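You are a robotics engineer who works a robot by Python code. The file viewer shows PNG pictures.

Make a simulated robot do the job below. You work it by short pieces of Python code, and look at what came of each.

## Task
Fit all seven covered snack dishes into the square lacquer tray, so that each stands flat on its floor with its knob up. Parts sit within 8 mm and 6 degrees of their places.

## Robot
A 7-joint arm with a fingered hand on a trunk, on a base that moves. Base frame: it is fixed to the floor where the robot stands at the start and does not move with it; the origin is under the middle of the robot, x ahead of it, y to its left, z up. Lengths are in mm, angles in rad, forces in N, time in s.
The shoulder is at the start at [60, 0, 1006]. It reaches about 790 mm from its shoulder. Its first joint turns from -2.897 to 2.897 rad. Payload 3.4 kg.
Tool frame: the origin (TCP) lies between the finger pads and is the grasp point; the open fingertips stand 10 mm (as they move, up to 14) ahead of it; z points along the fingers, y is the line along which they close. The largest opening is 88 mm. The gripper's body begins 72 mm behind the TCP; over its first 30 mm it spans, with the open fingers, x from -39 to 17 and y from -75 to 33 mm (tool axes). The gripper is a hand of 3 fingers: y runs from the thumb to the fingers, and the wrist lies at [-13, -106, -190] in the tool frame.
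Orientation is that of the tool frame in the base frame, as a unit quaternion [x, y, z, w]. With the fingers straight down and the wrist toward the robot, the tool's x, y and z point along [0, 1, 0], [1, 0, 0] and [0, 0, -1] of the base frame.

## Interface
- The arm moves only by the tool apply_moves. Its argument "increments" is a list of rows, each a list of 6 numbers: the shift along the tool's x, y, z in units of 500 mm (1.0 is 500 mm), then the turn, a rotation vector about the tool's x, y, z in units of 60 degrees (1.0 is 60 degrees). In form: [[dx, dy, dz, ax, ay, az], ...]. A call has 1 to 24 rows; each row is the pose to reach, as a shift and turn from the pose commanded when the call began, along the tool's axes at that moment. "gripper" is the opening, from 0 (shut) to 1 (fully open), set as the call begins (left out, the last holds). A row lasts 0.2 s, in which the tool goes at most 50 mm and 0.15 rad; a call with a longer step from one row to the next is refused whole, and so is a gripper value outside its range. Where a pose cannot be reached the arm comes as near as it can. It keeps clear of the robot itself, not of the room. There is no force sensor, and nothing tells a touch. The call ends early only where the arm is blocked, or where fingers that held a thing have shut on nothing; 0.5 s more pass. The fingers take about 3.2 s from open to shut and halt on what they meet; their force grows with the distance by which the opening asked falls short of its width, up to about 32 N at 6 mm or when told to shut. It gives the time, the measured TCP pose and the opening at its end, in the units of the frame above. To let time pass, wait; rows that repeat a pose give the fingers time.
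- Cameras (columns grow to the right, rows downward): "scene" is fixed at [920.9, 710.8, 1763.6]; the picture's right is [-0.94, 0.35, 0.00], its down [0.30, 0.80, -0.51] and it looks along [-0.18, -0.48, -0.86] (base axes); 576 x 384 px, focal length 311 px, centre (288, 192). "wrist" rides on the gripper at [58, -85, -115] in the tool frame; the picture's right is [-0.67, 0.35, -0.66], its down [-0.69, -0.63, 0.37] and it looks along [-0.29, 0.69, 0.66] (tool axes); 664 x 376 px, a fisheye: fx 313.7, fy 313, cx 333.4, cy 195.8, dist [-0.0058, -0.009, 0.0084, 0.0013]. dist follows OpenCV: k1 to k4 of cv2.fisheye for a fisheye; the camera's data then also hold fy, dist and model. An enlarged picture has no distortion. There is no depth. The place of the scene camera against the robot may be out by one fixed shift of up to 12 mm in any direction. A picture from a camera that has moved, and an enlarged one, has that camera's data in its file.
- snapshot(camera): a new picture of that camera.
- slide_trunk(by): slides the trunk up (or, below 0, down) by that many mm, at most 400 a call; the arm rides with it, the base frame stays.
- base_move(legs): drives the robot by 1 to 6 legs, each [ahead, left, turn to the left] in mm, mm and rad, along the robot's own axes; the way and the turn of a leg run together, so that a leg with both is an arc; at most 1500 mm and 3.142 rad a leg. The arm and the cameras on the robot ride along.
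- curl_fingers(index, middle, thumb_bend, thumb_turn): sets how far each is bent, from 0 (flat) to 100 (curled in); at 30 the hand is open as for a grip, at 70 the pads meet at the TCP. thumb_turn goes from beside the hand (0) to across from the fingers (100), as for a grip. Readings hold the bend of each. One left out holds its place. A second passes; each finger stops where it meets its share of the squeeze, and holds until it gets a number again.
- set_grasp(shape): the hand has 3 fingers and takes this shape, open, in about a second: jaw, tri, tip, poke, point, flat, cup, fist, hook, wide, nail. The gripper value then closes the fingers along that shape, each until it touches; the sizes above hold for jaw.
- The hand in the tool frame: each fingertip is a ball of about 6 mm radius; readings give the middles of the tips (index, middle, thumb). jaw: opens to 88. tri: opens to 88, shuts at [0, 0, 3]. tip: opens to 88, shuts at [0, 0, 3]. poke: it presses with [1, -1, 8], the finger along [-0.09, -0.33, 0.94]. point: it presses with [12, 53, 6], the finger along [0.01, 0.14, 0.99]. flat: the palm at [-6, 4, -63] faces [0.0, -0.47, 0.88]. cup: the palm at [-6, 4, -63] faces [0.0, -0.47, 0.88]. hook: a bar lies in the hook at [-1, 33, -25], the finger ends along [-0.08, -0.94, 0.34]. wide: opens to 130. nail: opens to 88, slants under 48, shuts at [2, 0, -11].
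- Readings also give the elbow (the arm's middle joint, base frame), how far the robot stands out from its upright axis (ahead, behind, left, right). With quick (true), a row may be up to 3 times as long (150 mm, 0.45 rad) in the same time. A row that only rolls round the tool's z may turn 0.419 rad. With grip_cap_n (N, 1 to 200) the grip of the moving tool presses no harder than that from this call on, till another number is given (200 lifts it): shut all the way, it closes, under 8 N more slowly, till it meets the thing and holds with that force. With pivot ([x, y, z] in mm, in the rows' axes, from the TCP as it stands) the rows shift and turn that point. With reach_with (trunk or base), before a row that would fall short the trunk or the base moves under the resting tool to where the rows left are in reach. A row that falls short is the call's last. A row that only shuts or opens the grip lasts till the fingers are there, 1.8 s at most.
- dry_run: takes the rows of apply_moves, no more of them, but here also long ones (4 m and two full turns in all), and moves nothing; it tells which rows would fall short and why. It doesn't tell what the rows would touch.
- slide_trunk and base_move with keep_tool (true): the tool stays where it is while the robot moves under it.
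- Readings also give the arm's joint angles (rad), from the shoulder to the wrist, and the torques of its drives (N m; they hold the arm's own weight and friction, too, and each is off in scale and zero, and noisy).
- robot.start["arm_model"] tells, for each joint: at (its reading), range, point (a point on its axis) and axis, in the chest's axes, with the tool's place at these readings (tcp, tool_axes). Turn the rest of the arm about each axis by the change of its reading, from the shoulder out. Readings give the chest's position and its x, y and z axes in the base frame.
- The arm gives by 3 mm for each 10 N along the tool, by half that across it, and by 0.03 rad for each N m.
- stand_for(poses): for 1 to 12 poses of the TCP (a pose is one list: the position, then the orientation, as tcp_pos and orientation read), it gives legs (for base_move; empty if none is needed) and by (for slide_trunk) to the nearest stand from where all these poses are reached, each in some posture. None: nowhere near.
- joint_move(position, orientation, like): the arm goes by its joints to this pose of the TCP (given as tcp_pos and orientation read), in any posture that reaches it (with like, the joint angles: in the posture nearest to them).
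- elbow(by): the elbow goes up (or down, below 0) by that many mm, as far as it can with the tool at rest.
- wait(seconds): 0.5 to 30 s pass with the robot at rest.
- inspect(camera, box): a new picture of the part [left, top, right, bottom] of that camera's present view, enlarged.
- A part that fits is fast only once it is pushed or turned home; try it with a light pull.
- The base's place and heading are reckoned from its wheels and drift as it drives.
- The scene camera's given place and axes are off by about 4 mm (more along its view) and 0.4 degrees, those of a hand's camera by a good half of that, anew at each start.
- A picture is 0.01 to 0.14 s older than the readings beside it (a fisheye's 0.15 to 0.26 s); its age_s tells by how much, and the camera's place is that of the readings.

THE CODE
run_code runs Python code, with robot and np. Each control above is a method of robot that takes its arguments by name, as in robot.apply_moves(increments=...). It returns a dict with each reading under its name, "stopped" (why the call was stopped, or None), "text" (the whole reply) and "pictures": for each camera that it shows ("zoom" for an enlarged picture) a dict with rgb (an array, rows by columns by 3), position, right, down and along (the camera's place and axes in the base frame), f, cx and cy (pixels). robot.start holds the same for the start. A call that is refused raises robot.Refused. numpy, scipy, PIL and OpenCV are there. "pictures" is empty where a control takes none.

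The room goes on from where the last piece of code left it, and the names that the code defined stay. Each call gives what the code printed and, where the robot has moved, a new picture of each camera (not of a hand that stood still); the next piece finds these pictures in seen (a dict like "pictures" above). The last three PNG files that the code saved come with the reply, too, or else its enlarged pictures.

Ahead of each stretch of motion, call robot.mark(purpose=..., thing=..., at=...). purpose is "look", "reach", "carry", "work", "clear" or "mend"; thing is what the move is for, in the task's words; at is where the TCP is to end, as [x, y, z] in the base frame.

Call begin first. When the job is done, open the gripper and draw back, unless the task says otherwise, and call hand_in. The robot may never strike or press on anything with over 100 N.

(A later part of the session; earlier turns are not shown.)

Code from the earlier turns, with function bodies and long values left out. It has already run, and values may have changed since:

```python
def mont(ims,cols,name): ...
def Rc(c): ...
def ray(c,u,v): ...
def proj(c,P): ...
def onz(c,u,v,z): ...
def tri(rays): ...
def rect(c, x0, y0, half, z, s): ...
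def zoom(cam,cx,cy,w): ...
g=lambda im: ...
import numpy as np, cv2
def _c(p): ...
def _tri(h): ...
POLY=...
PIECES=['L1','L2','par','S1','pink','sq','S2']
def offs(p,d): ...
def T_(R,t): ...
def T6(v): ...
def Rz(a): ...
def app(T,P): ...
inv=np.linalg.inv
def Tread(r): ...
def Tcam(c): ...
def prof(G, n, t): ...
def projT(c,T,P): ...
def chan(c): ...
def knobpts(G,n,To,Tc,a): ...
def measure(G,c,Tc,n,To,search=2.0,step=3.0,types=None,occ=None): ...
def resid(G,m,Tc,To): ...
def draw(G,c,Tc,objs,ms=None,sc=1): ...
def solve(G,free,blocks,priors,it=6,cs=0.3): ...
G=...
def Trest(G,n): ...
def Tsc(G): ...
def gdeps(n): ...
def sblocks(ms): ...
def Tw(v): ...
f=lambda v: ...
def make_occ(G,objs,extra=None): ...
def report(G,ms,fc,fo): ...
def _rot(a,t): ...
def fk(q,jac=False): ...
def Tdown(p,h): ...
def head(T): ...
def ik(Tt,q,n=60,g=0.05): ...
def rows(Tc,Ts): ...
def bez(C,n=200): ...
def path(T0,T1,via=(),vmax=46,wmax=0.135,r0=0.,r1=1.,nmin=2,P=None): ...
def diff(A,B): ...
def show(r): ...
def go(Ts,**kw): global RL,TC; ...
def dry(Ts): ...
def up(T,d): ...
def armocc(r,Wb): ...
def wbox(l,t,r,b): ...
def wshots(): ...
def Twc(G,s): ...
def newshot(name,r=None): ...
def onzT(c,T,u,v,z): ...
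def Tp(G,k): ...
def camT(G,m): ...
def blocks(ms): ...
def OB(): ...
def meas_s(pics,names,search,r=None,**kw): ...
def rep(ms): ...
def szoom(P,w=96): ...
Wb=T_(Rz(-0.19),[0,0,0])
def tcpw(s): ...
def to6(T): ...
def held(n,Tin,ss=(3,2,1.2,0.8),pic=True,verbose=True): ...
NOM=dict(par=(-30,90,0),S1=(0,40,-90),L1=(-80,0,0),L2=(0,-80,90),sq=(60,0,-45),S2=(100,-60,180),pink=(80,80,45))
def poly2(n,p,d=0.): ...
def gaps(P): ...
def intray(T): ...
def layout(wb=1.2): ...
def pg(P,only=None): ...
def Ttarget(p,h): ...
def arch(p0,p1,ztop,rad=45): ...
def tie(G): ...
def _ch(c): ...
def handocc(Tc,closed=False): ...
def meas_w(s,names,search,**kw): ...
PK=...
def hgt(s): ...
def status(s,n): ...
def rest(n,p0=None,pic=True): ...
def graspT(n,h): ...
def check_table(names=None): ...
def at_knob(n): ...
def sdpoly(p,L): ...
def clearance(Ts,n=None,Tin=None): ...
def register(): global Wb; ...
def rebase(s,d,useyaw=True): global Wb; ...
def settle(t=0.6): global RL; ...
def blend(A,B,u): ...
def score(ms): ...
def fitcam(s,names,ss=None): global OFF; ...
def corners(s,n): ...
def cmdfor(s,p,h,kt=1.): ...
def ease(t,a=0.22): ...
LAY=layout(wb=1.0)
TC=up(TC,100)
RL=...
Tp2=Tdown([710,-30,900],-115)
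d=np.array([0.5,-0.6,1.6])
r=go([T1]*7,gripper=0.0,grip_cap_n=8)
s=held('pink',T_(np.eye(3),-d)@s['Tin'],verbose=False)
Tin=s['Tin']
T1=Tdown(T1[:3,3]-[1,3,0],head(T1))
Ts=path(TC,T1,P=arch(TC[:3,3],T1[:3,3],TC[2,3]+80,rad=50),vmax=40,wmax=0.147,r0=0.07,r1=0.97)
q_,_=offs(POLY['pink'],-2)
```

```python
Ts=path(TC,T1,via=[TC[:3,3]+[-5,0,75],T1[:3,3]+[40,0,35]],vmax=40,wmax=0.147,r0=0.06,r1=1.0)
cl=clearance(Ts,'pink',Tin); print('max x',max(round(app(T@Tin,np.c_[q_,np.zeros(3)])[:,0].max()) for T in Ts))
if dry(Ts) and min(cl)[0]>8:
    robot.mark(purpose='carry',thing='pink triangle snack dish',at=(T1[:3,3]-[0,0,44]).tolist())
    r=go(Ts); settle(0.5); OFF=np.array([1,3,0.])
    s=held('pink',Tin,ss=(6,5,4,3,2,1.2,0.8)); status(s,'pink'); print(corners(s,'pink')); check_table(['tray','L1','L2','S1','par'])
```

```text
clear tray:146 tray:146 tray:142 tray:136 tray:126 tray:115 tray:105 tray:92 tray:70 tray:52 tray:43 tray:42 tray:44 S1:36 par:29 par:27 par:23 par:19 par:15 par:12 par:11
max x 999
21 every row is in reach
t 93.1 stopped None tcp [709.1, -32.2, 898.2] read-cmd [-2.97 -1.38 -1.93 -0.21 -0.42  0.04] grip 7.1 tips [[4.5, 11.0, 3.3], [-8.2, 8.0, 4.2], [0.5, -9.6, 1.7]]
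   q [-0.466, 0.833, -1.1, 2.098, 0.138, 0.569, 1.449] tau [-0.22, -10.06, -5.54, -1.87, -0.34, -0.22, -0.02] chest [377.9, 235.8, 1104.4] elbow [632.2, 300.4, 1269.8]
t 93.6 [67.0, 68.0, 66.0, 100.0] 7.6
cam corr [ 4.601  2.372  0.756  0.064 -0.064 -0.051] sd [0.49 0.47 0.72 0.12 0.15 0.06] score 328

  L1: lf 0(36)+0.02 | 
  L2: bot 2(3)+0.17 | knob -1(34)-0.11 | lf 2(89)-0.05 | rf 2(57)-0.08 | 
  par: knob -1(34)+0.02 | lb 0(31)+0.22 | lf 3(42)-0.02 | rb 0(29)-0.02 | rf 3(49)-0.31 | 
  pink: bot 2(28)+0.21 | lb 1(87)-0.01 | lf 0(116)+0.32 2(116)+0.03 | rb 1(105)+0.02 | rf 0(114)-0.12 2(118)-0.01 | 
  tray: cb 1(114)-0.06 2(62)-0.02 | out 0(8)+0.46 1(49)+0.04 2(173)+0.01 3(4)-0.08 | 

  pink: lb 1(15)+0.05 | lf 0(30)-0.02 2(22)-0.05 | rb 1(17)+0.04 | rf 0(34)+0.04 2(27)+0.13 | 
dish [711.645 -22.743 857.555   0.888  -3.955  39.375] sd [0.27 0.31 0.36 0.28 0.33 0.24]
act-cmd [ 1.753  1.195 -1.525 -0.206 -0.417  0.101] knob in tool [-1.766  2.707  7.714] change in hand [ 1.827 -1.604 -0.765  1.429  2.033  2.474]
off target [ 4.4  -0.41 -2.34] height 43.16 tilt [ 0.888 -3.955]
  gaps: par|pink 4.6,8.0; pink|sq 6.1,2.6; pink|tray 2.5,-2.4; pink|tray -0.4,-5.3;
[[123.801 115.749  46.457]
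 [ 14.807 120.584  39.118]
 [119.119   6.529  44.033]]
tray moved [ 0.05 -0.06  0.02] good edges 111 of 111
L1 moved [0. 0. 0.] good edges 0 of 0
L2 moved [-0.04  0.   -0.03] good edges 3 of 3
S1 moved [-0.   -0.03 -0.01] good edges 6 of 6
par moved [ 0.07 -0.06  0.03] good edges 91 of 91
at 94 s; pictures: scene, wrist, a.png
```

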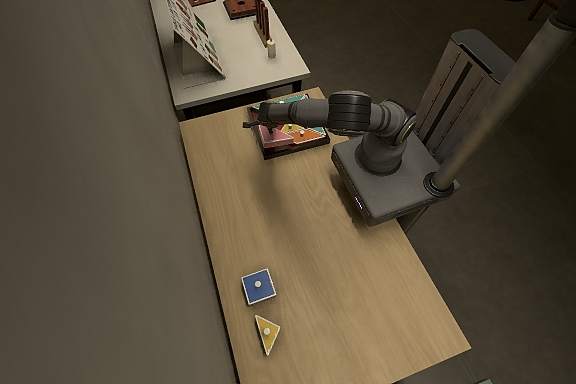

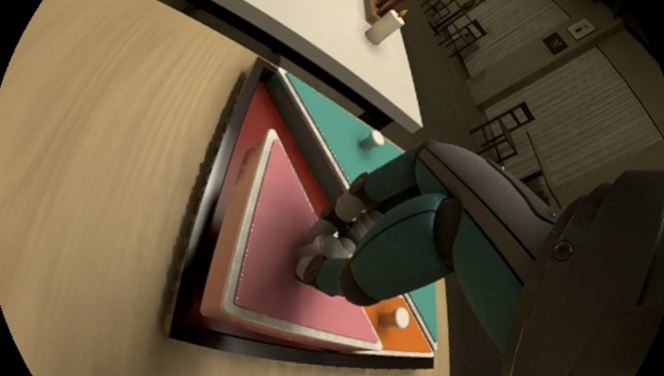

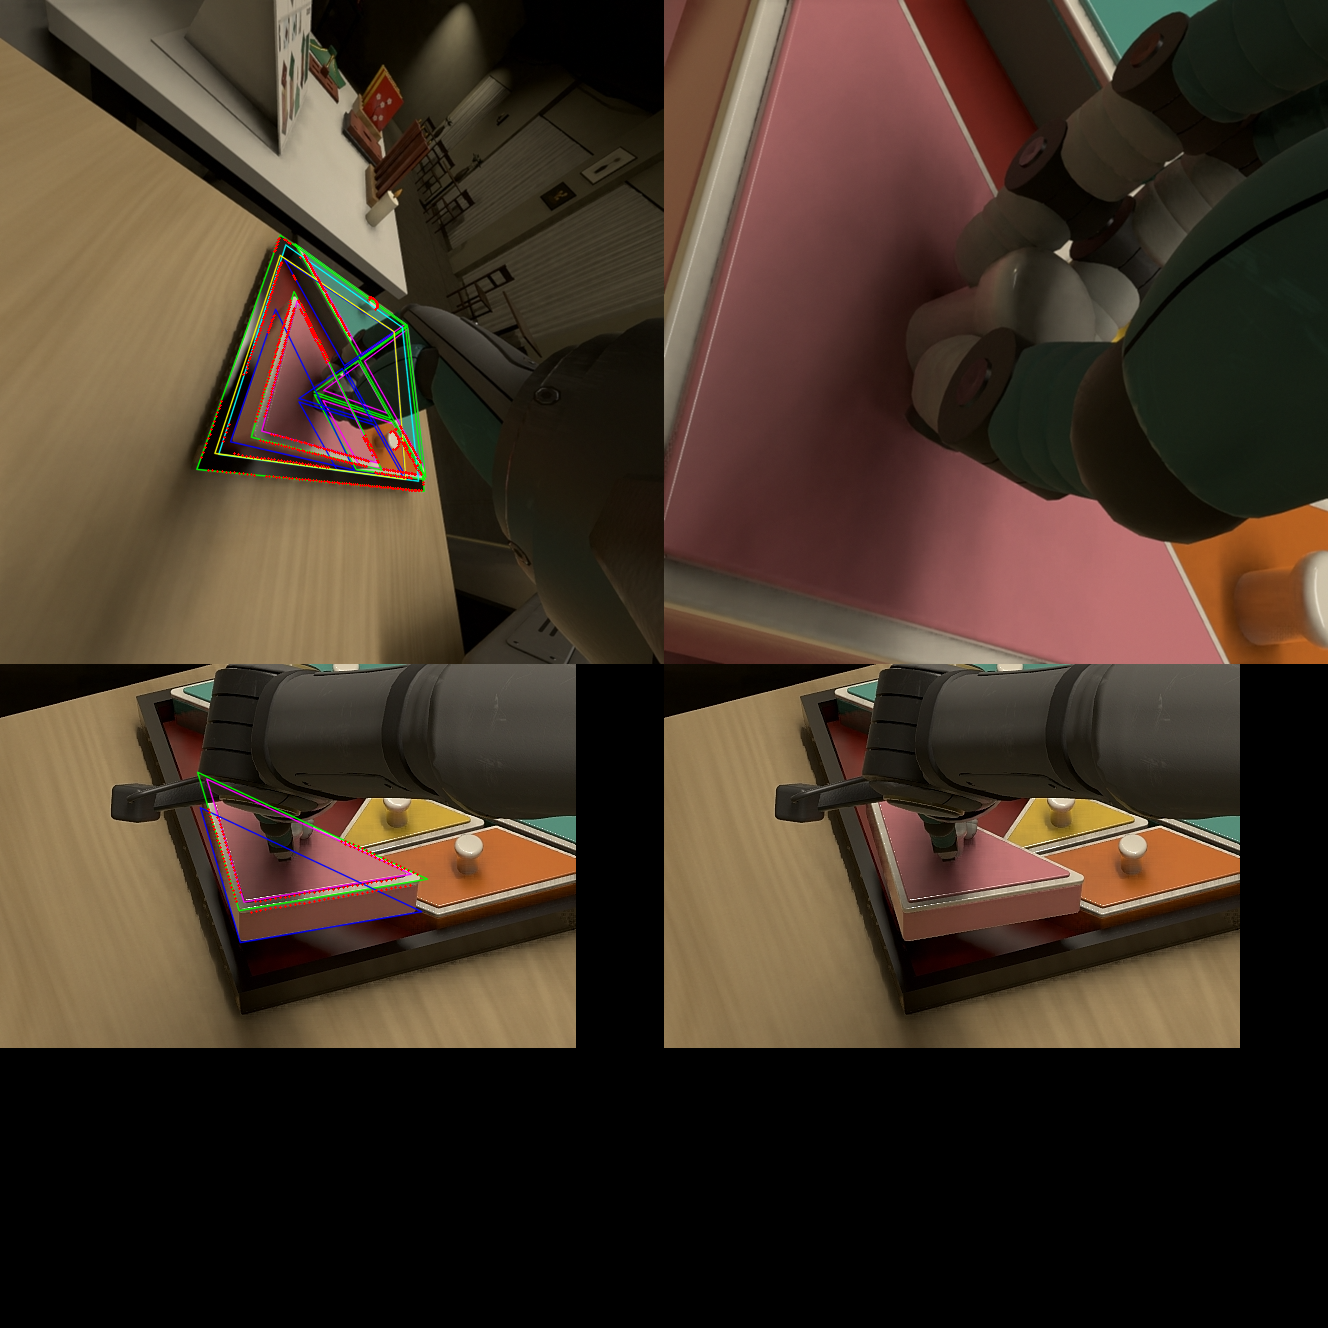

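```python
pe=LAY['pink']+[1.6,1.2,0]
T1=cmdfor(s,pe+[0.6,0,0],34)
Ts=[blend(TC,T1,u) for u in (0.15,0.45,0.78,1)]+[cmdfor(s,pe+[0.4,0,0],29),cmdfor(s,pe,24.5),cmdfor(s,pe,22.5)]
if dry(Ts):
    r=go(Ts); settle(0.5)
    s=held('pink',s['Tin']); status(s,'pink'); print(corners(s,'pink'))
```

```text
7 every row is in reach
t 95.6 stopped None tcp [709.4, -28.3, 878.8] read-cmd [-3.46 -0.1  -0.68  0.14 -0.45  0.15] grip 7.7 tips [[4.6, 9.8, 2.5], [-8.2, 8.0, 4.2], [0.5, -9.6, 1.7]]
   q [-0.459, 0.913, -1.051, 2.07, 0.133, 0.569, 1.456] tau [-0.23, -11.46, -5.89, -1.38, -0.36, -0.2, 0.01] chest [377.9, 235.9, 1104.4] elbow [646.3, 306.9, 1248.5]
t 96.1 [67.0, 68.0, 66.0, 100.0] 7.7
cam corr [ 5.253  3.121  0.569 -0.011  0.001 -0.01 ] sd [0.45 0.41 0.74 0.11 0.16 0.06] score 298

  L1: lf 0(30)-0.10 | 
  L2: bot 2(5)+0.28 | knob -1(34)-0.14 | lf 2(85)-0.03 | rf 2(60)-0.06 | 
  par: knob -1(32)+0.02 | lf 3(48)+0.07 | rf 3(55)-0.38 | 
  pink: bot 2(32)+0.28 | lb 1(86)-0.01 | lf 0(117)+0.33 2(116)+0.03 | rb 1(105)+0.03 | rf 0(115)-0.07 2(118)-0.01 | 
  tray: cb 1(90)-0.03 | out 1(105)+0.06 2(174)-0.01 3(4)+0.03 | 

  pink: lf 0(29)-0.08 2(13)-0.03 | rf 0(34)+0.04 2(17)-0.03 | 
dish [709.387 -18.896 838.506   0.091  -0.392  41.787] sd [0.36 0.34 0.38 0.32 0.38 0.27]
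act-cmd [ 1.69   3.167 -0.062  0.081 -0.454  0.171] knob in tool [-1.745  2.634  7.684] change in hand [ 0.313 -0.061 -0.044 -0.017  0.399  0.   ]
off target [1.93 3.31 0.07] height 24.12 tilt [ 0.091 -0.392]
  gaps: par|pink 5.2,5.3; pink|sq 7.0,6.8; pink|tray -2.5,-2.6; pink|tray -1.1,-1.3;
[[119.931 121.086  24.437]
 [ 10.586 121.249  23.699]
 [119.769  11.738  24.221]]
at 96 s; pictures: scene, wrist, a.png
```

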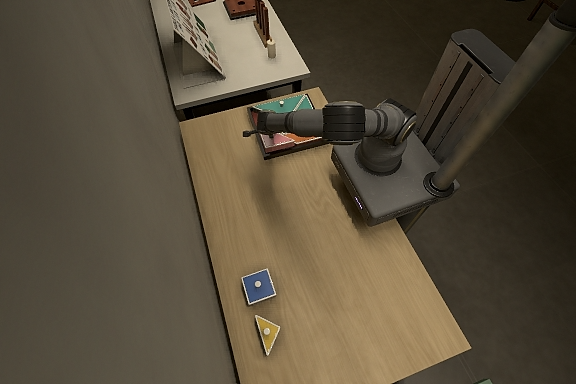

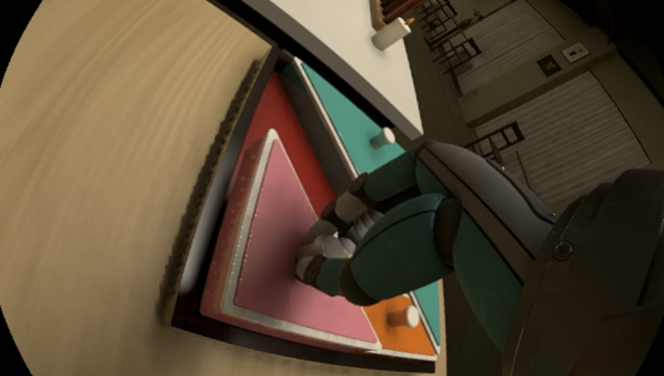

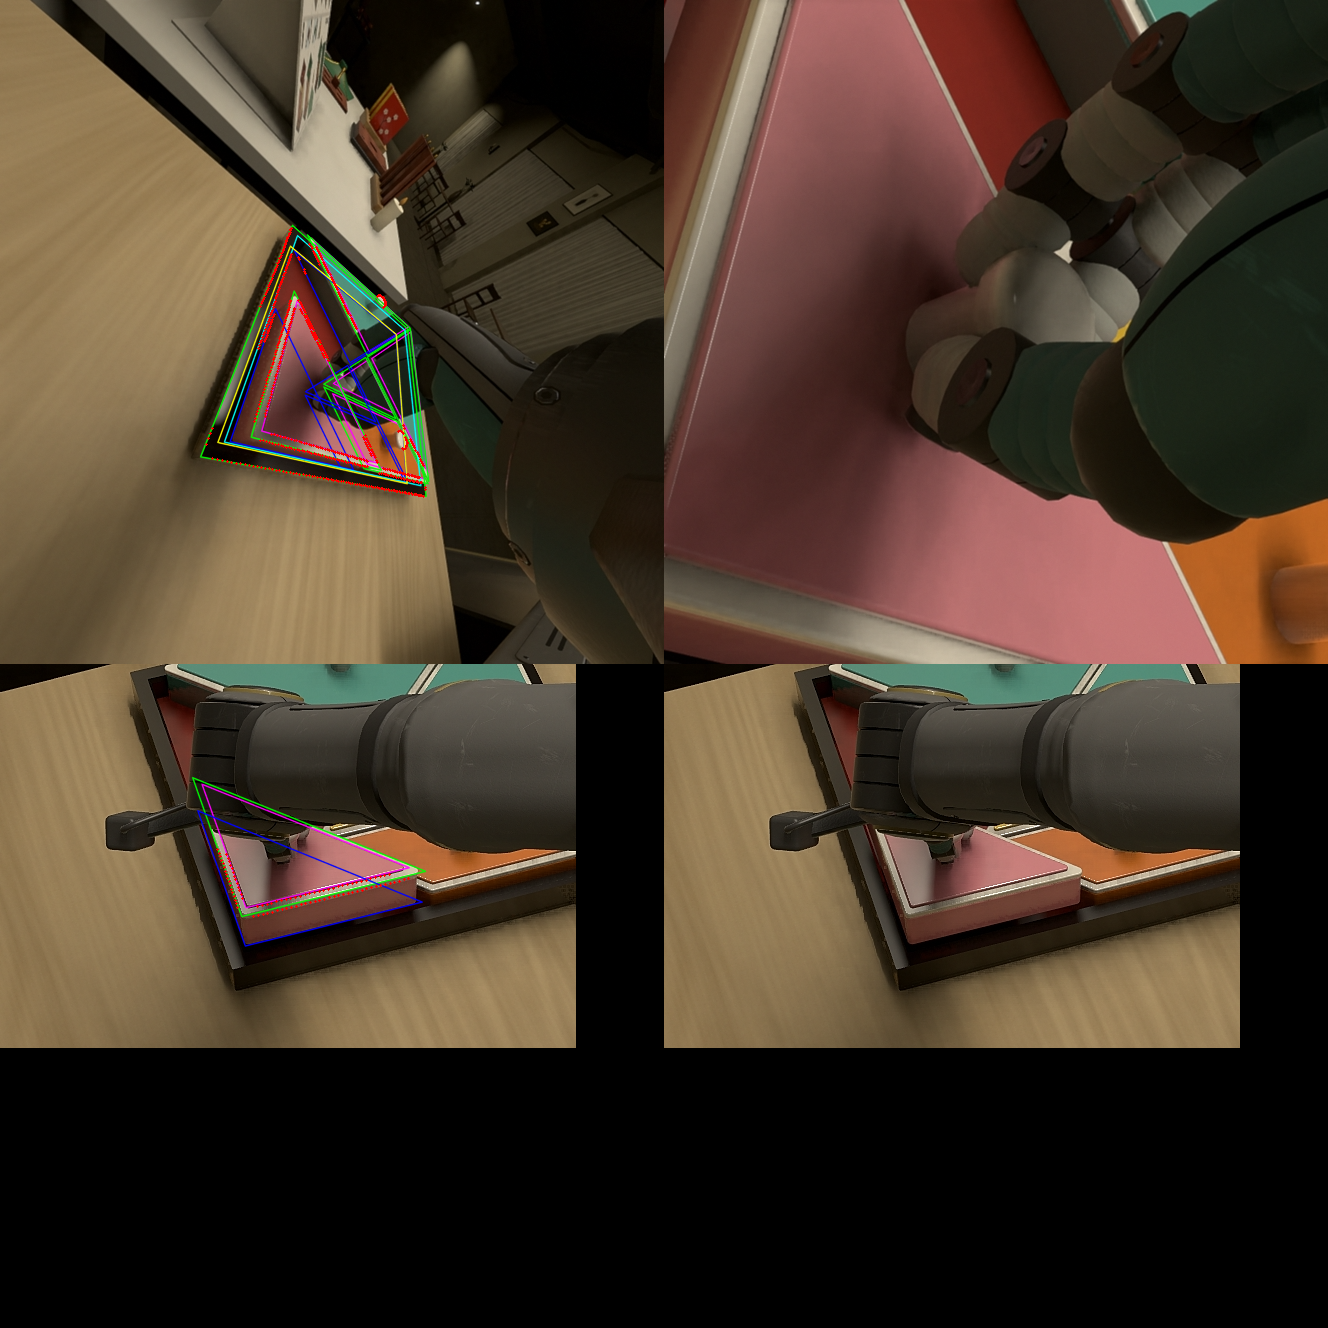

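```python
pe=LAY['pink']+[-0.3,-0.3,0.1]
T1=cmdfor(s,pe,21.5)
Ts=[blend(TC,T1,0.5),T1,cmdfor(s,pe,18.5),cmdfor(s,pe,16)]
r=go(Ts); settle(0.5)
s=held('pink',s['Tin'],verbose=False); status(s,'pink'); print(corners(s,'pink'))
```

```text
t 97.2 stopped None tcp [707.0, -31.7, 872.3] read-cmd [-3.79 -0.09  0.95 -0.22 -0.16  0.13] grip 7.4 tips [[4.6, 9.8, 2.5], [-9.5, 8.8, 2.7], [0.5, -9.6, 1.7]]
   q [-0.44, 0.937, -1.035, 2.061, 0.136, 0.557, 1.456] tau [-0.11, -10.92, -5.82, -1.49, -0.35, -0.23, 0.03] chest [378.0, 235.8, 1104.4] elbow [650.2, 299.8, 1244.8]
t 97.7 [67.0, 68.0, 68.0, 100.0] 5.9
cam corr [ 5.153  2.195  0.704  0.077 -0.052  0.009] sd [0.43 0.39 0.77 0.12 0.16 0.06] score 311
dish [706.681 -23.536 831.72   -0.782   0.008  41.889] sd [0.37 0.33 0.38 0.32 0.38 0.28]
act-cmd [ 1.456  2.372  1.357 -0.152 -0.212  0.135] knob in tool [-1.835  2.41   7.81 ] change in hand [ 0.224  0.079  0.12  -0.418  0.432 -0.063]
off target [-0.51 -1.47  0.17] height 17.33 tilt [-0.782  0.008]
  gaps: par|pink 0.0,0.1; pink|sq 1.9,1.8; pink|tray 2.2,2.3; pink|tray 1.2,1.2;
[[117.418 116.368  16.849]
 [  8.07  116.334  16.783]
 [117.45    7.03   18.339]]
at 98 s; pictures: scene, wrist, a.png
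```

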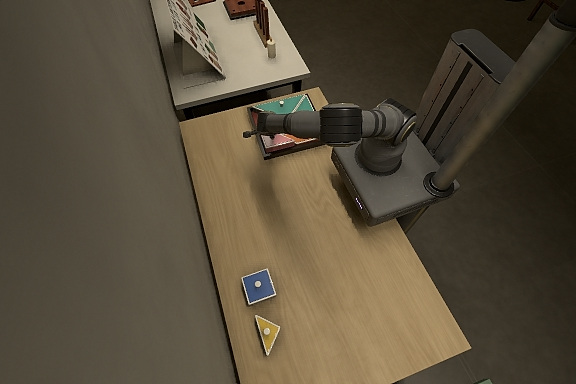

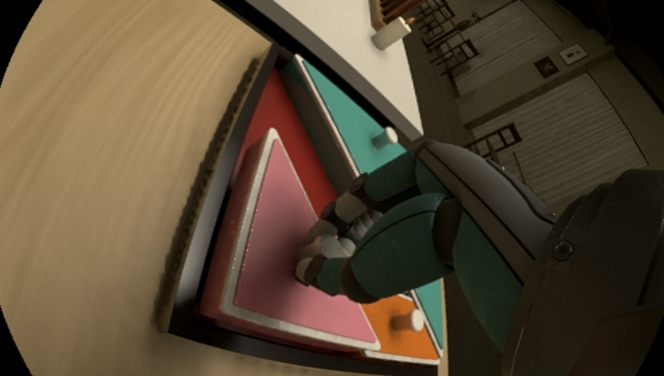

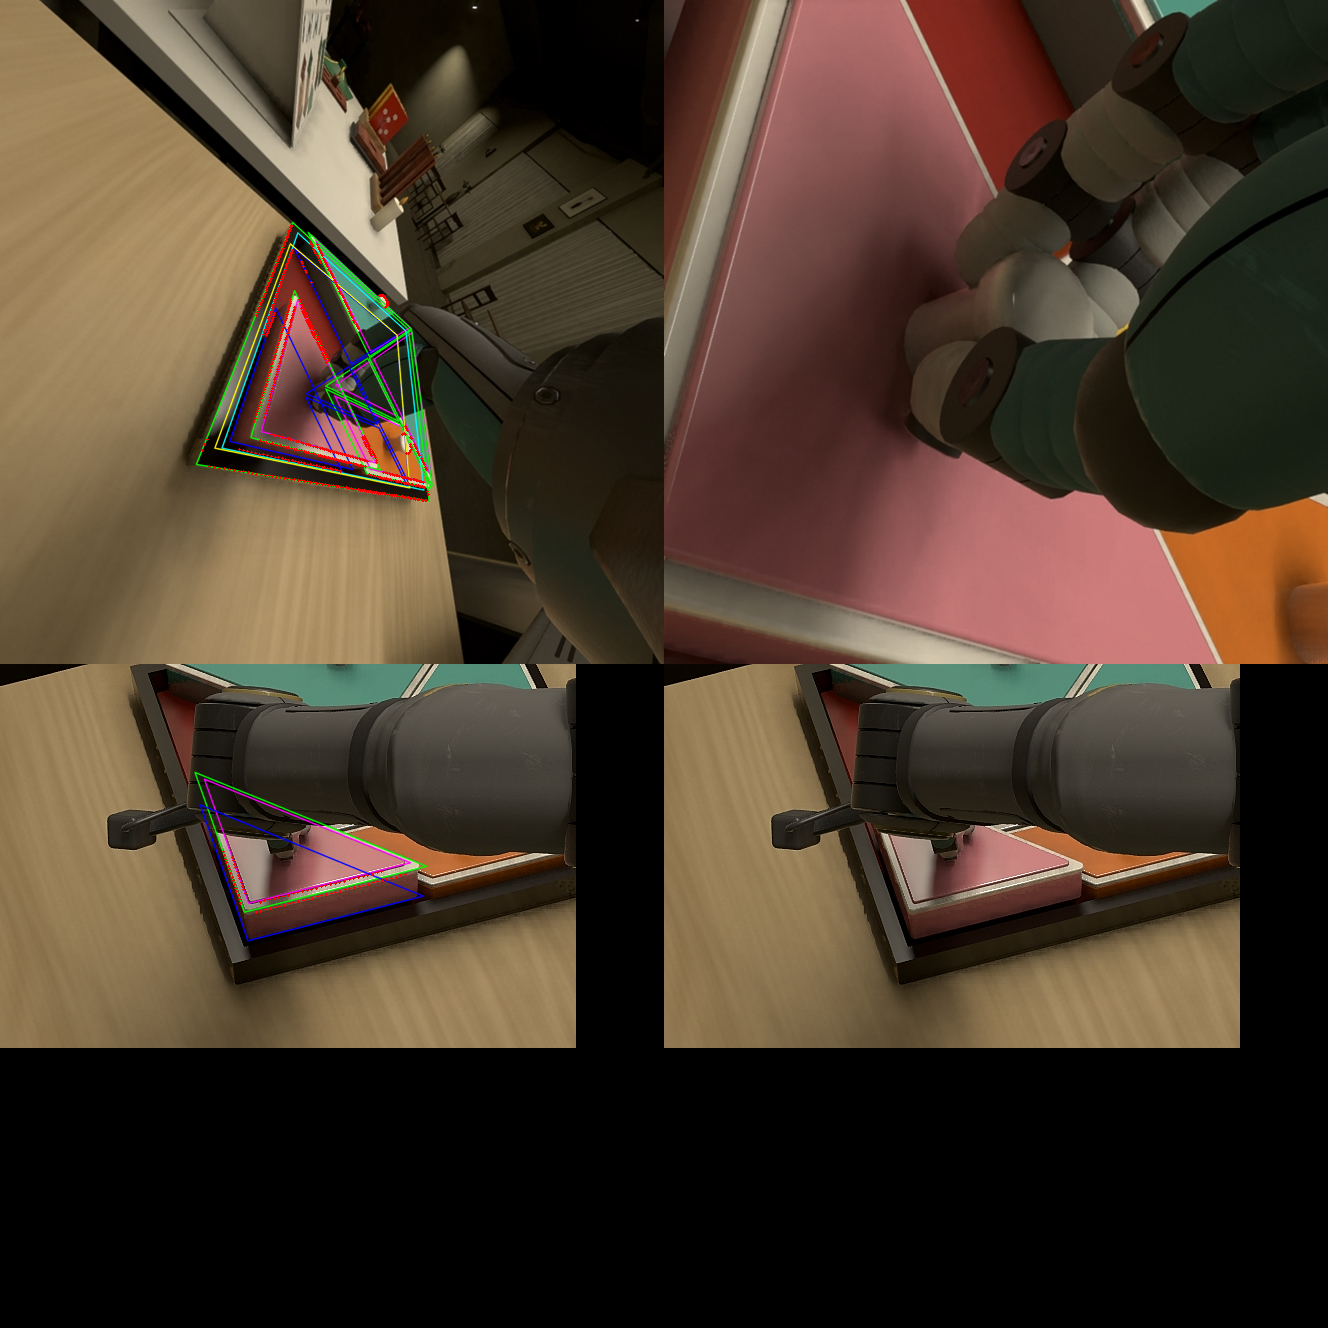

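```python
p=LAY['pink']+[0.1,0.0,0.12]; pe=p+[-0.4,-0.9,0]
Ts=[cmdfor(s,pe,14.5,0.5),cmdfor(s,pe,10.5),cmdfor(s,(pe+p)/2,6.5),cmdfor(s,p,3),cmdfor(s,p,0.8),cmdfor(s,p,-0.2),cmdfor(s,p,-0.2)]
r=go(Ts)
s=held('pink',s['Tin'],verbose=False); status(s,'pink'); print(corners(s,'pink'))
```

```text
t 99.2 stopped None tcp [709.2, -33.2, 855.0] read-cmd [-2.27 -2.37  1.18 -0.24 -0.43  0.15] grip 5.8 tips [[4.6, 9.8, 2.5], [-10.6, 7.8, 3.8], [-0.7, -9.7, 3.1]]
   q [-0.398, 0.97, -0.986, 2.04, 0.161, 0.531, 1.457] tau [-0.46, -12.73, -4.79, -1.36, -0.01, -0.39, -0.02] chest [377.7, 235.9, 1104.5] elbow [655.1, 298.6, 1236.5]
cam corr [5.089 3.929 1.488 0.011 0.004 0.006] sd [0.47 0.37 0.71 0.1  0.16 0.07] score 243
dish [707.828 -23.283 815.413  -0.569   0.895  41.898] sd [0.41 0.33 0.43 0.34 0.42 0.29]
act-cmd [ 2.694  1.621  2.415 -0.274 -0.36   0.151] knob in tool [-1.973  2.484  7.626] change in hand [-0.711  0.673 -0.135 -0.82  -0.783 -0.019]
off target [ 0.62 -1.16  0.18] height 1.02 tilt [-0.569  0.895]
  gaps: par|pink 1.1,1.1; pink|sq 2.9,2.9; pink|tray 1.9,2.0; pink|tray 0.0,0.1;
[[118.536 116.687   0.07 ]
 [  9.201 116.646   1.718]
 [118.594   7.345   1.246]]
at 99 s; pictures: scene, wrist, a.png
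```

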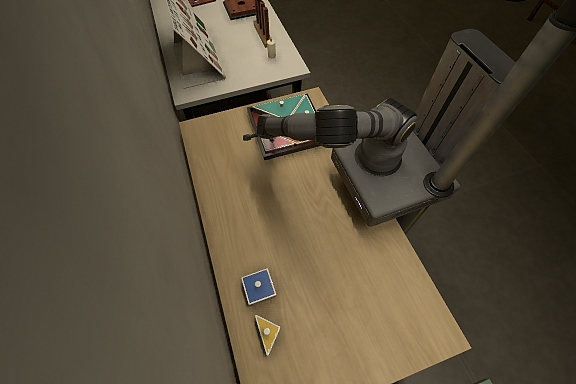

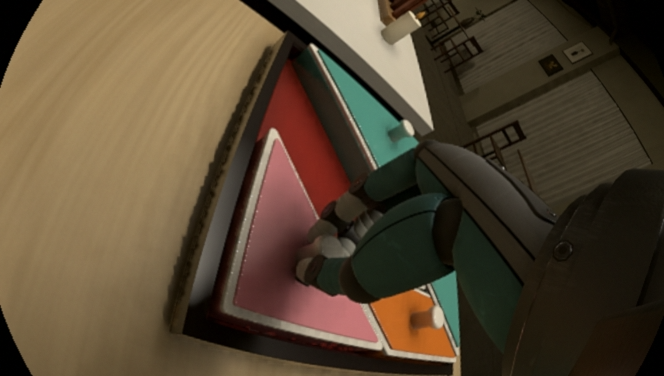

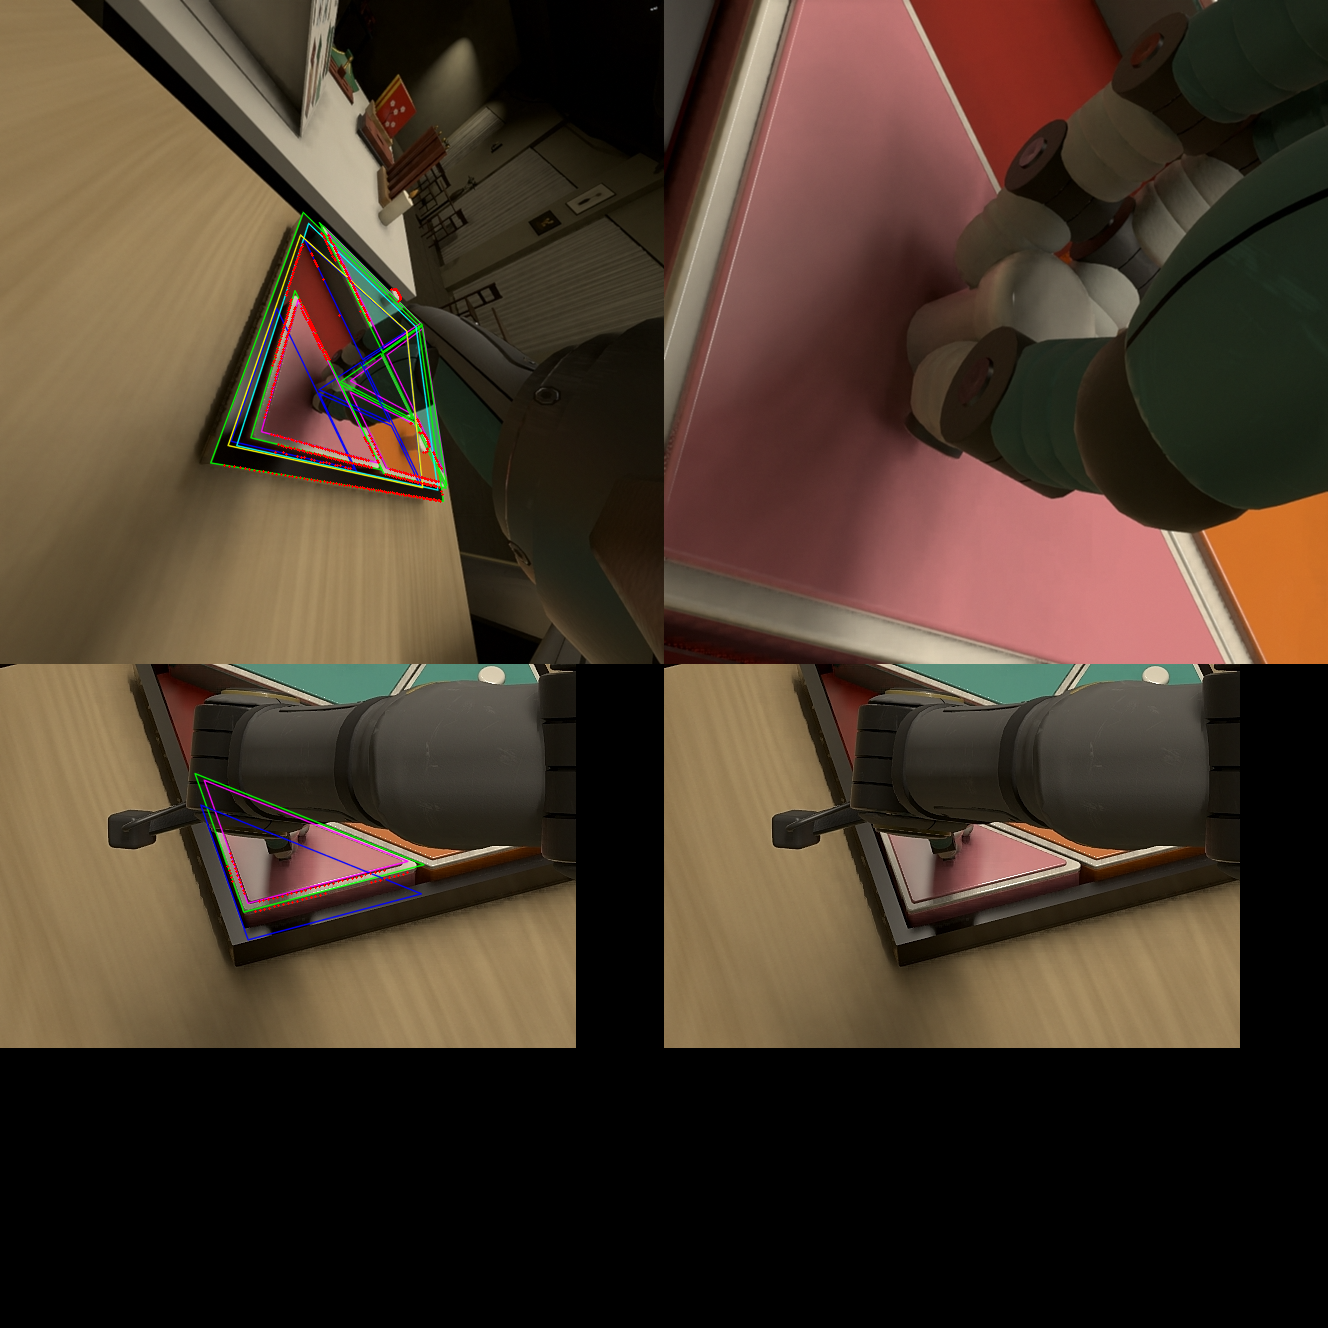

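```python
T1=TC.copy(); T1[:3,3]+=[-0.4,1.5,-0.7]
r=go([T1])
robot.mark(purpose='clear',thing='pink triangle snack dish',at=(TC[:3,3]+[0,0,50]).tolist())
r=go([TC],gripper=0.38)
s=rest('pink'); rep(s['ms']); rep(s['mz'])
LAY=layout(wb=1.0); print({n:(LAY[n]-NOM[n]).round(2) for n in LAY}); pg(LAY)
print('knob in tool',app(inv(tcpw(s))@Tp(G,'f_pink'),np.array([[0,0,42.]]))); check_table()
```

```text
t 99.8 stopped None tcp [709.1, -32.9, 854.6] read-cmd [-1.97 -3.57  1.48 -0.37 -0.52  0.15] grip 5.5 tips [[4.6, 9.8, 2.5], [-10.6, 7.8, 3.8], [-0.7, -9.7, 3.1]]
   q [-0.398, 0.972, -0.984, 2.042, 0.162, 0.529, 1.459] tau [-0.96, -10.87, -2.85, -0.97, 0.4, -0.13, -0.03] chest [377.6, 235.9, 1104.5] elbow [655.1, 298.6, 1236.5]
t 101.3 stopped None tcp [709.4, -30.5, 853.3] read-cmd [-1.67 -1.17  0.18 -0.12 -0.45  0.14] grip 33.9 tips [[4.9, 21.7, 3.4], [-9.8, 22.6, 3.3], [-0.3, -23.1, 1.9]]
   q [-0.398, 0.974, -0.983, 2.042, 0.164, 0.527, 1.461] tau [-0.48, -12.21, -5.4, -1.14, -0.21, -0.09, -0.02] chest [377.9, 235.9, 1104.4] elbow [659.5, 296.9, 1236.6]
cam corr [ 4.164  2.591 -0.022 -0.067 -0.038  0.023] sd [0.49 0.37 0.73 0.1  0.16 0.07] score 232
tray moved [-0.02  -0.013  0.037] act-cmd [ 2.507  1.325 -0.129 -0.262 -0.434  0.19 ]
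L1 from nominal [-1.56  0.51 -0.04] moved [0.11 0.16 0.  ] sd [0.4  0.27 0.28]
L2 from nominal [-2.74 -0.6   0.1 ] moved [ 0.03  0.08 -0.02] sd [0.22 0.1  0.09]
par from nominal [0.   1.98 0.11] moved [0.16 0.08 0.1 ] sd [0.73 0.3  0.38]
S1 from nominal [0.44 1.   0.05] moved [0. 0. 0.] sd [2. 2. 2.]
pink from nominal [ 1.87 -0.12 -0.12] moved [ 0.13  0.11 -0.11] sd [0.34 0.19 0.19]
  gaps: L1|L2 1.5,1.0; L1|par 3.4,3.1; L1|S1 3.1,2.9; L1|tray 0.3,0.1; L2|tray 0.9,1.4; par|S1 2.2,2.3; par|pink 0.9,1.2; par|tray -0.3,-0.1; pink|tray 1.9,1.7; pink|tray 0.0,-0.2;

  L1: lf 0(18)-0.01 | 
  L2: bot 2(5)+0.16 | knob -1(34)+0.11 | lf 2(77)-0.01 | rf 2(57)-0.01 | 
  par: knob -1(31)+0.04 | lf 2(10)+0.04 3(62)+0.18 | rf 3(69)-0.25 | 
  pink: lb 1(40)+0.00 | lf 0(64)+0.13 2(79)+0.03 | rb 1(51)-0.01 | rf 0(75)-0.34 2(66)+0.03 | 
  tray: cb 1(58)-0.05 2(16)+0.11 | out 2(173)-0.01 3(4)-0.00 | 

  L1: lb 1(16)+0.23 2(20)+0.12 | rb 1(18)-0.12 2(23)-0.09 | 
  L2: knob -1(17)-0.12 | lb 1(68)+0.27 | lf 0(22)+0.10 2(8)+0.01 | rb 1(74)-0.09 | rf 2(10)+0.10 | 
  pink: lf 0(26)-0.04 2(10)-0.27 | rf 0(29)+0.17 2(4)+0.02 | 
  tray: cb 1(13)+0.06 | inn 2(36)-0.03 | out 0(4)-0.03 1(7)-0.03 3(21)-0.01 | 
{'L1': array([-1.56,  0.51, -0.04]), 'L2': array([-2.74, -0.6 ,  0.1 ]), 'par': array([0.  , 1.98, 0.11]), 'S1': array([0.44, 1.  , 0.05]), 'pink': array([ 1.87, -0.12, -0.12]), 'sq': array([ 0.07, -0.94,  0.03]), 'S2': array([ 0.52, -2.09,  0.03])}
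  gaps: L1|L2 1.5,1.0; L1|par 3.4,3.1; L1|S1 3.1,2.9; L1|tray 0.3,0.1; L2|sq 3.0,3.0; L2|S2 2.3,2.4; L2|tray 0.9,1.4; par|S1 2.2,2.3; par|pink 0.9,1.2; par|tray -0.3,-0.1; S1|sq 2.3,2.4; pink|sq 3.1,2.9; pink|tray 1.9,1.7; pink|tray 0.0,-0.2; sq|S2 2.4,2.4; S2|tray 1.2,1.2;
knob in tool [[-1.472  3.94   5.412]]
sq moved [ 0.   -0.01 -0.01] good edges 167 of 173
S2 moved [-0.01  0.03  0.01] good edges 162 of 162
at 101 s; pictures: scene, wrist, a.png
```

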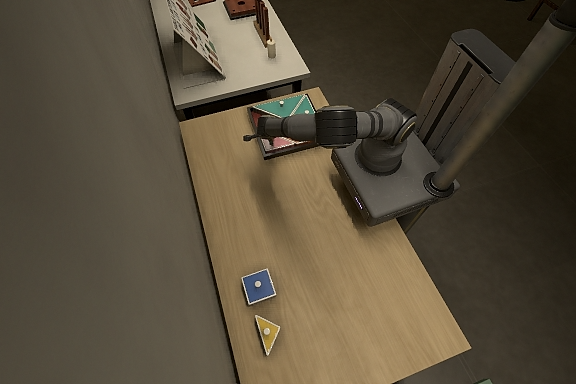

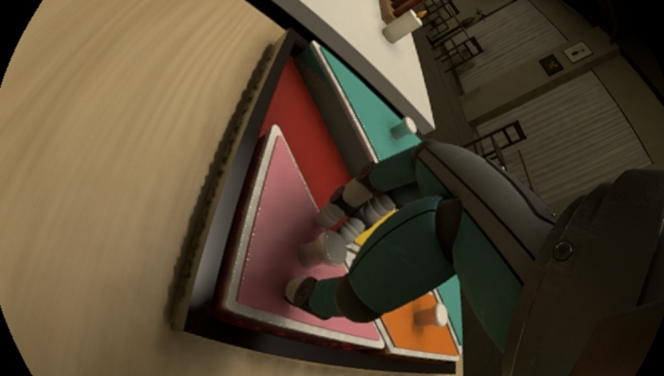

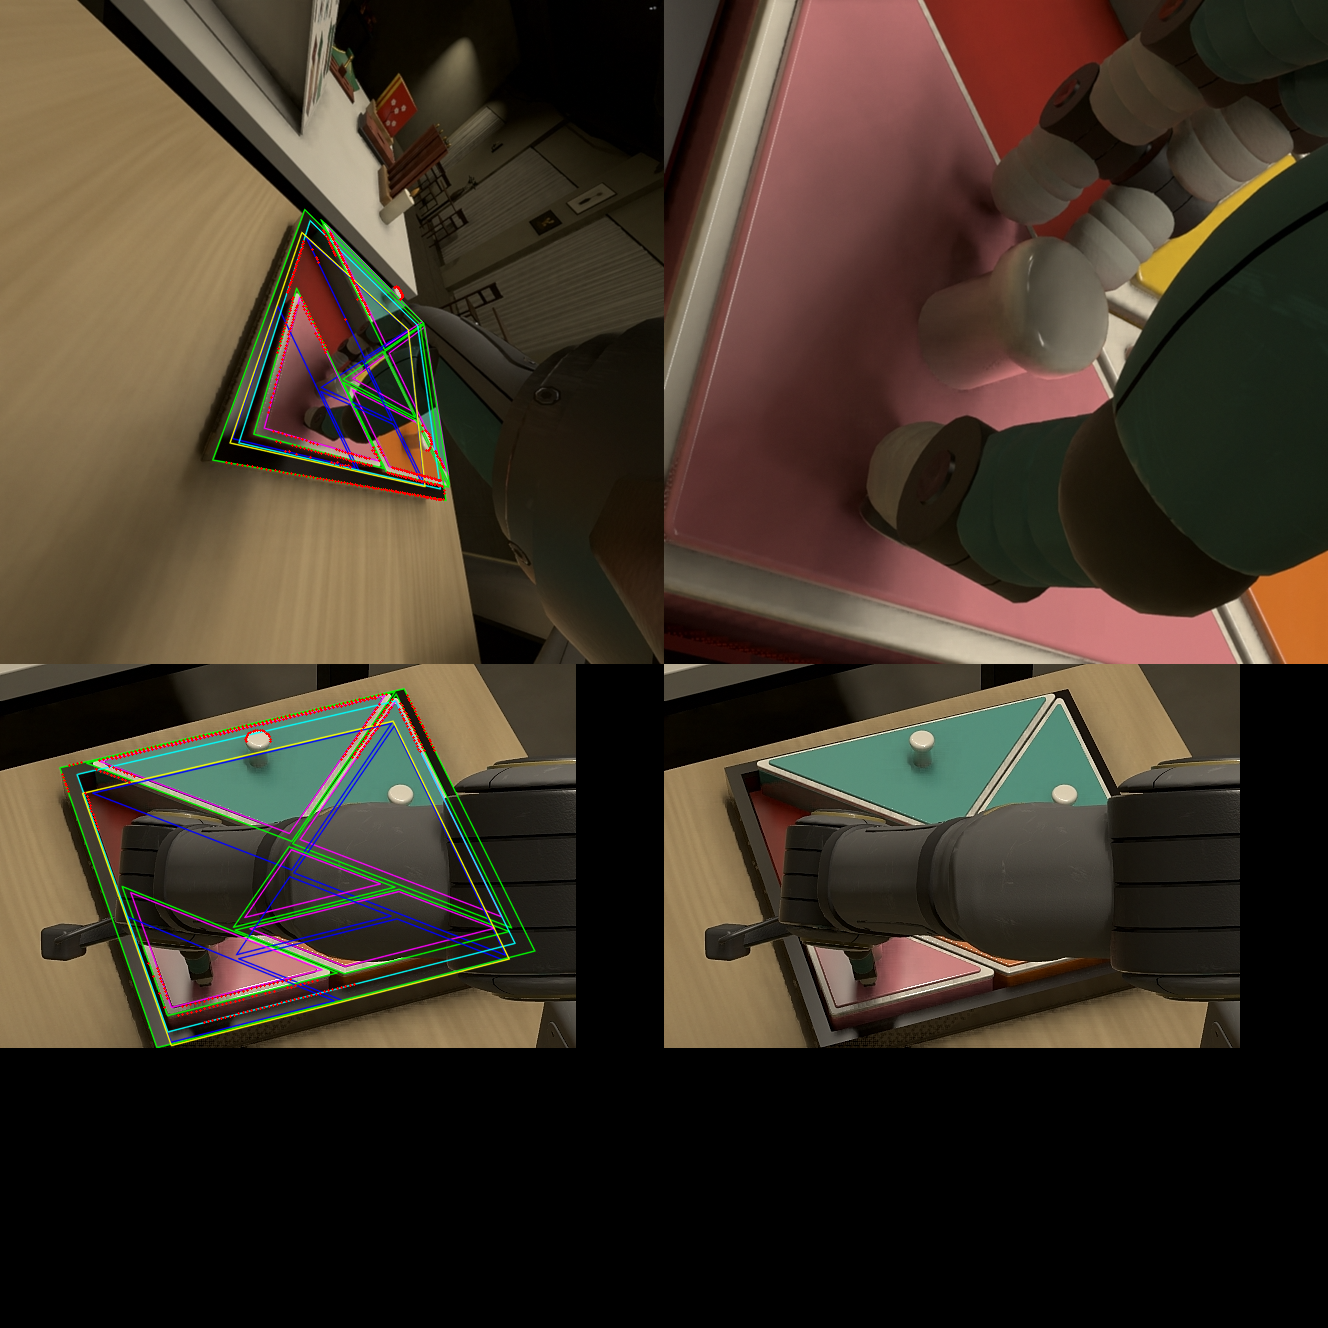

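```python
KN=np.array([-2.3,2.4,8.8])
T1=up(graspT('S2',-6),1.0)
Ts=path(TC,T1,P=arch(TC[:3,3],T1[:3,3],903,rad=50),vmax=46,wmax=0.145,r0=0.05,r1=0.93)
cl=clearance(Ts)
if dry(Ts):
    robot.mark(purpose='reach',thing='second small yellow triangle snack dish',at=T1[:3,3].tolist())
    r=go(Ts); settle(0.5); OFF=np.zeros(3); s=at_knob('S2'); check_table(['tray','L1','L2','S1','par','pink'])
```

```text
clear pink:6 pink:13 pink:14 pink:27 pink:41 pink:65 pink:91 tray:122 tray:160 sq:168 sq:133 sq:100 sq:76 sq:55 sq:40 sq:40 S2:47 S2:31 S2:14 S2:13 S2:10
21 every row is in reach
t 106.6 stopped None tcp [938.9, 592.7, 848.7] read-cmd [-0.77 -0.39 -0.67 -0.26 -0.39  0.09] grip 33.7 tips [[4.9, 21.7, 3.4], [-9.8, 22.6, 3.3], [-0.3, -23.1, 1.9]]
   q [-1.012, 1.218, -0.552, 1.011, -0.047, 0.585, 1.045] tau [-0.68, -20.58, -3.6, -2.7, -0.23, -0.48, 0.0] chest [377.1, 236.7, 1104.6] elbow [587.4, 441.5, 1167.8]
t 107.1 [56.0, 55.0, 55.0, 100.0] 33.7
sq moved [-0.   -0.01 -0.01] good edges 165 of 173
S2 moved [-0.05  0.28 -0.12] good edges 42 of 42
cam corr [ 1.497  4.233  0.495  0.045 -0.001  0.074] sd [0.7  0.57 0.79 0.18 0.21 0.13] score 141

  S2: bot 2(5)-0.27 | lb 1(18)+0.01 | lf 2(30)+0.04 | rb 0(6)+0.01 1(23)-0.01 | rf 2(42)-0.04 | 
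act-cmd [ 0.796  3.946 -0.328 -0.218 -0.392  0.159] knob in tool [-6.284  1.935  9.506] off [-3.984 -0.465  0.706]
tray moved [ 0.04  0.01 -0.03] good edges 206 of 206
L1 moved [-0.05 -0.19  0.01] good edges 297 of 304
L2 moved [-0.01 -0.05  0.  ] good edges 304 of 305
S1 moved [ 0.02 -0.06  0.01] good edges 110 of 117
par moved [-0.17 -0.17 -0.14] good edges 194 of 198
pink moved [ 0.14 -0.11  0.14] good edges 214 of 223
at 107 s; pictures: scene, wrist, a.png
```

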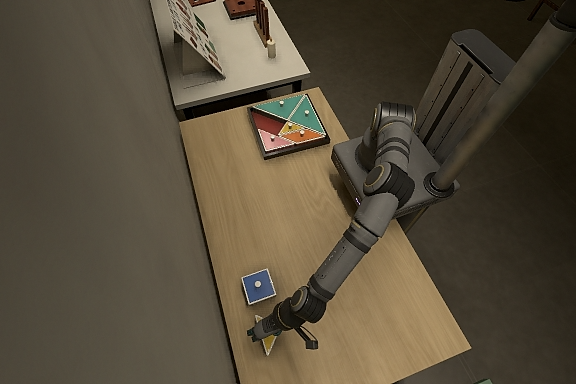

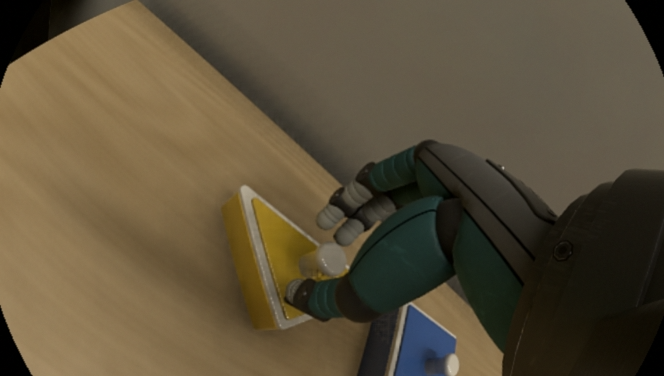

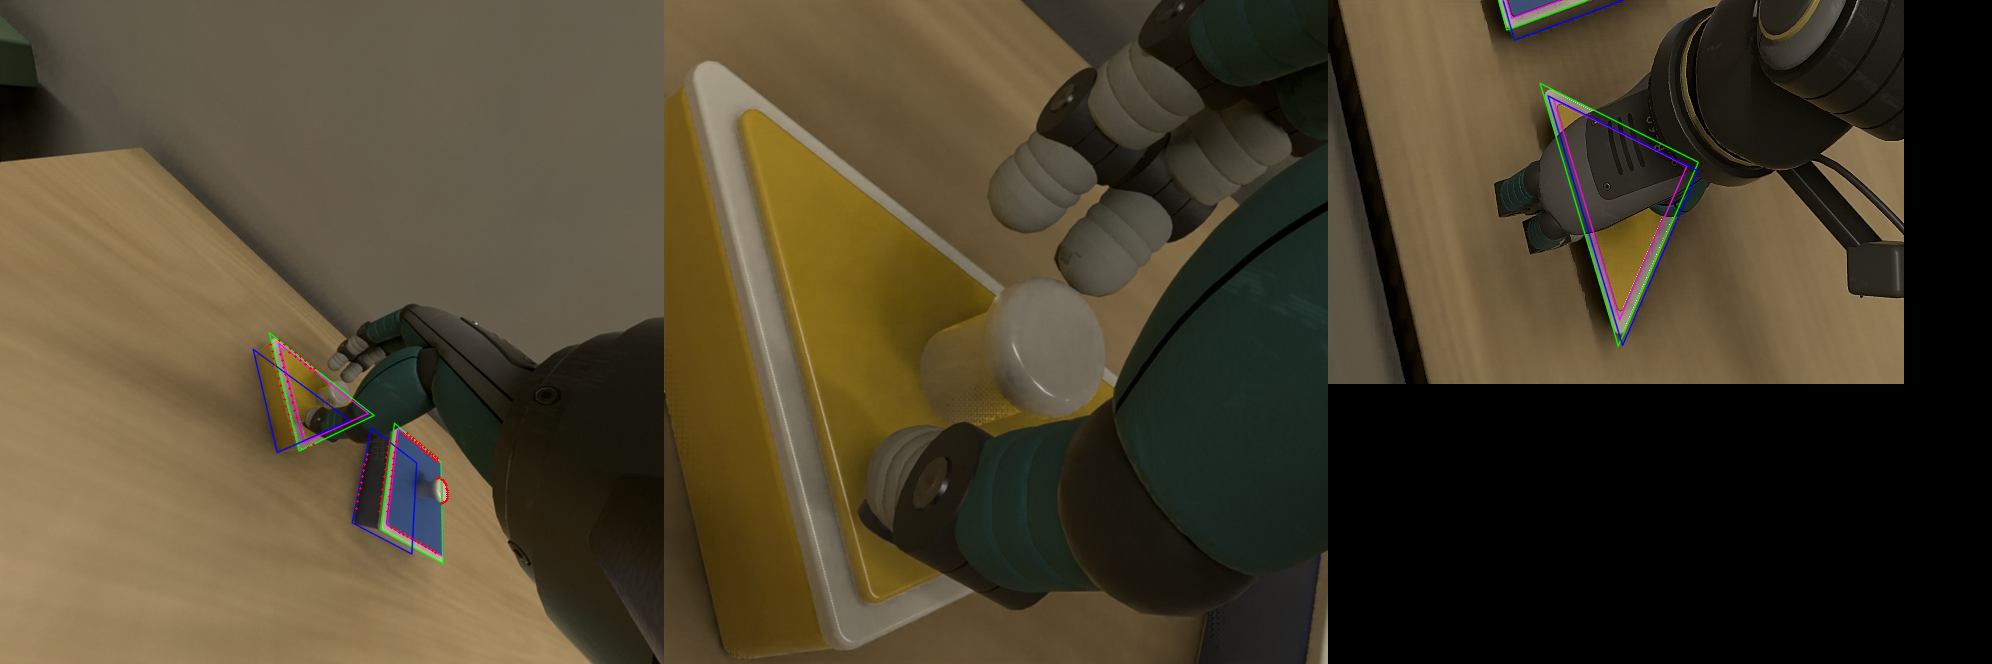

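```python
def refresh():
    pl=[m for m in PIECES if PK[m].startswith('f_')]+['tray']; old={m:G[PK[m]].copy() for m in pl}
    z=szoom(Tp(G,PK['tray'])[:3,3]+[0,0,28],102)
    for q in (1.5,0.8):
        mz=meas_s([z],pl,q); solve(G,[PK[m] for m in pl],blocks(mz),{PK[m]:(old[m],0.4) for m in pl},cs=0.25*q)
    P={m:intray(Tp(G,PK[m])) for m in pl[:-1]}; print({m:(P[m]-NOM[m]).round(2).tolist() for m in P}); return z
refresh()
d=np.array([-3.8,-0.4,0.5])
T1=TC@T_(np.eye(3),d)
r=go([T1]*7,gripper=0.0,grip_cap_n=8); print(r['bend'])
s=held('S2',T_(np.eye(3),-d)@s['Tin'],verbose=False)
Tin=s['Tin']; LAY=layout(wb=1.0); print({n:(LAY[n]-NOM[n]).round(2) for n in ['S2','sq']})
pe=np.array(NOM['S2'])+[-7,8,0]
pg({**{m:LAY[m] for m in ['L2','pink']},'S2':pe},'S2')
T1=inv(Wb)@Ttarget(pe,41)@inv(Tin); T1=Tdown(T1[:3,3]-[0.5,-1,0],head(T1))
Ts=path(TC,T1,P=arch(TC[:3,3],T1[:3,3],TC[2,3]+80,rad=50),vmax=46,r0=0.07,r1=0.97)
print(T1[:3,3],head(T1)); cl=clearance(Ts,'S2',Tin); print(len(Ts)); dry(Ts[-24:])
```

```text
{'L1': [-1.66, 0.31, -0.01], 'L2': [-2.73, -0.67, 0.13], 'par': [-0.19, 1.78, 0.03], 'S1': [0.4, 0.95, 0.1], 'pink': [1.91, -0.14, 0.05]}
t 109.1 stopped None tcp [937.1, 587.5, 848.5] read-cmd [-1.78 -1.85 -0.37 -0.26 -0.39  0.09] grip 7.4 tips [[5.0, 10.2, 4.0], [-8.8, 7.3, 3.7], [0.8, -10.7, 1.7]]
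   q [-1.018, 1.203, -0.553, 1.049, -0.049, 0.564, 1.042] tau [-0.48, -20.52, -3.78, -3.21, -0.16, -0.43, 0.0] chest [377.2, 236.8, 1104.6] elbow [586.4, 443.4, 1172.1]
[65.0, 69.0, 66.0, 100.0]
cam corr [ 2.538  4.764  0.264  0.025  0.012 -0.025] sd [0.98 1.08 1.12 0.23 0.22 0.22] score 79
dish [941.705 598.074 807.091   0.243   1.306 180.93 ] sd [0.72 0.66 0.88 1.   1.06 0.52]
act-cmd [ 0.256  2.661  0.107 -0.053 -0.511  0.271] knob in tool [-0.655  2.916  8.493] change in hand [ 1.777 -0.464 -0.533  1.422 -0.046 -1.26 ]
{'S2': array([ 0.51, -2.1 ,  0.04]), 'sq': array([ 0.1 , -0.9 ,  0.07])}
  gaps: L2|S2 4.1,4.3; S2|tray 8.7,8.7;
[ 711.452 -161.201  897.215] -9.776355855454645
clear sq:28 sq:28 sq:28 sq:29 sq:39 sq:25 sq:25 sq:25 sq:28 sq:48 sq:63 sq:98 sq:138 tray:130 tray:94 pink:65 pink:43 pink:28 pink:19 pink:19 pink:32 pink:37 L2:25 L2:13 L2:9
25
24 every row is in reach
at 109 s; pictures: scene, wrist, a.png
```

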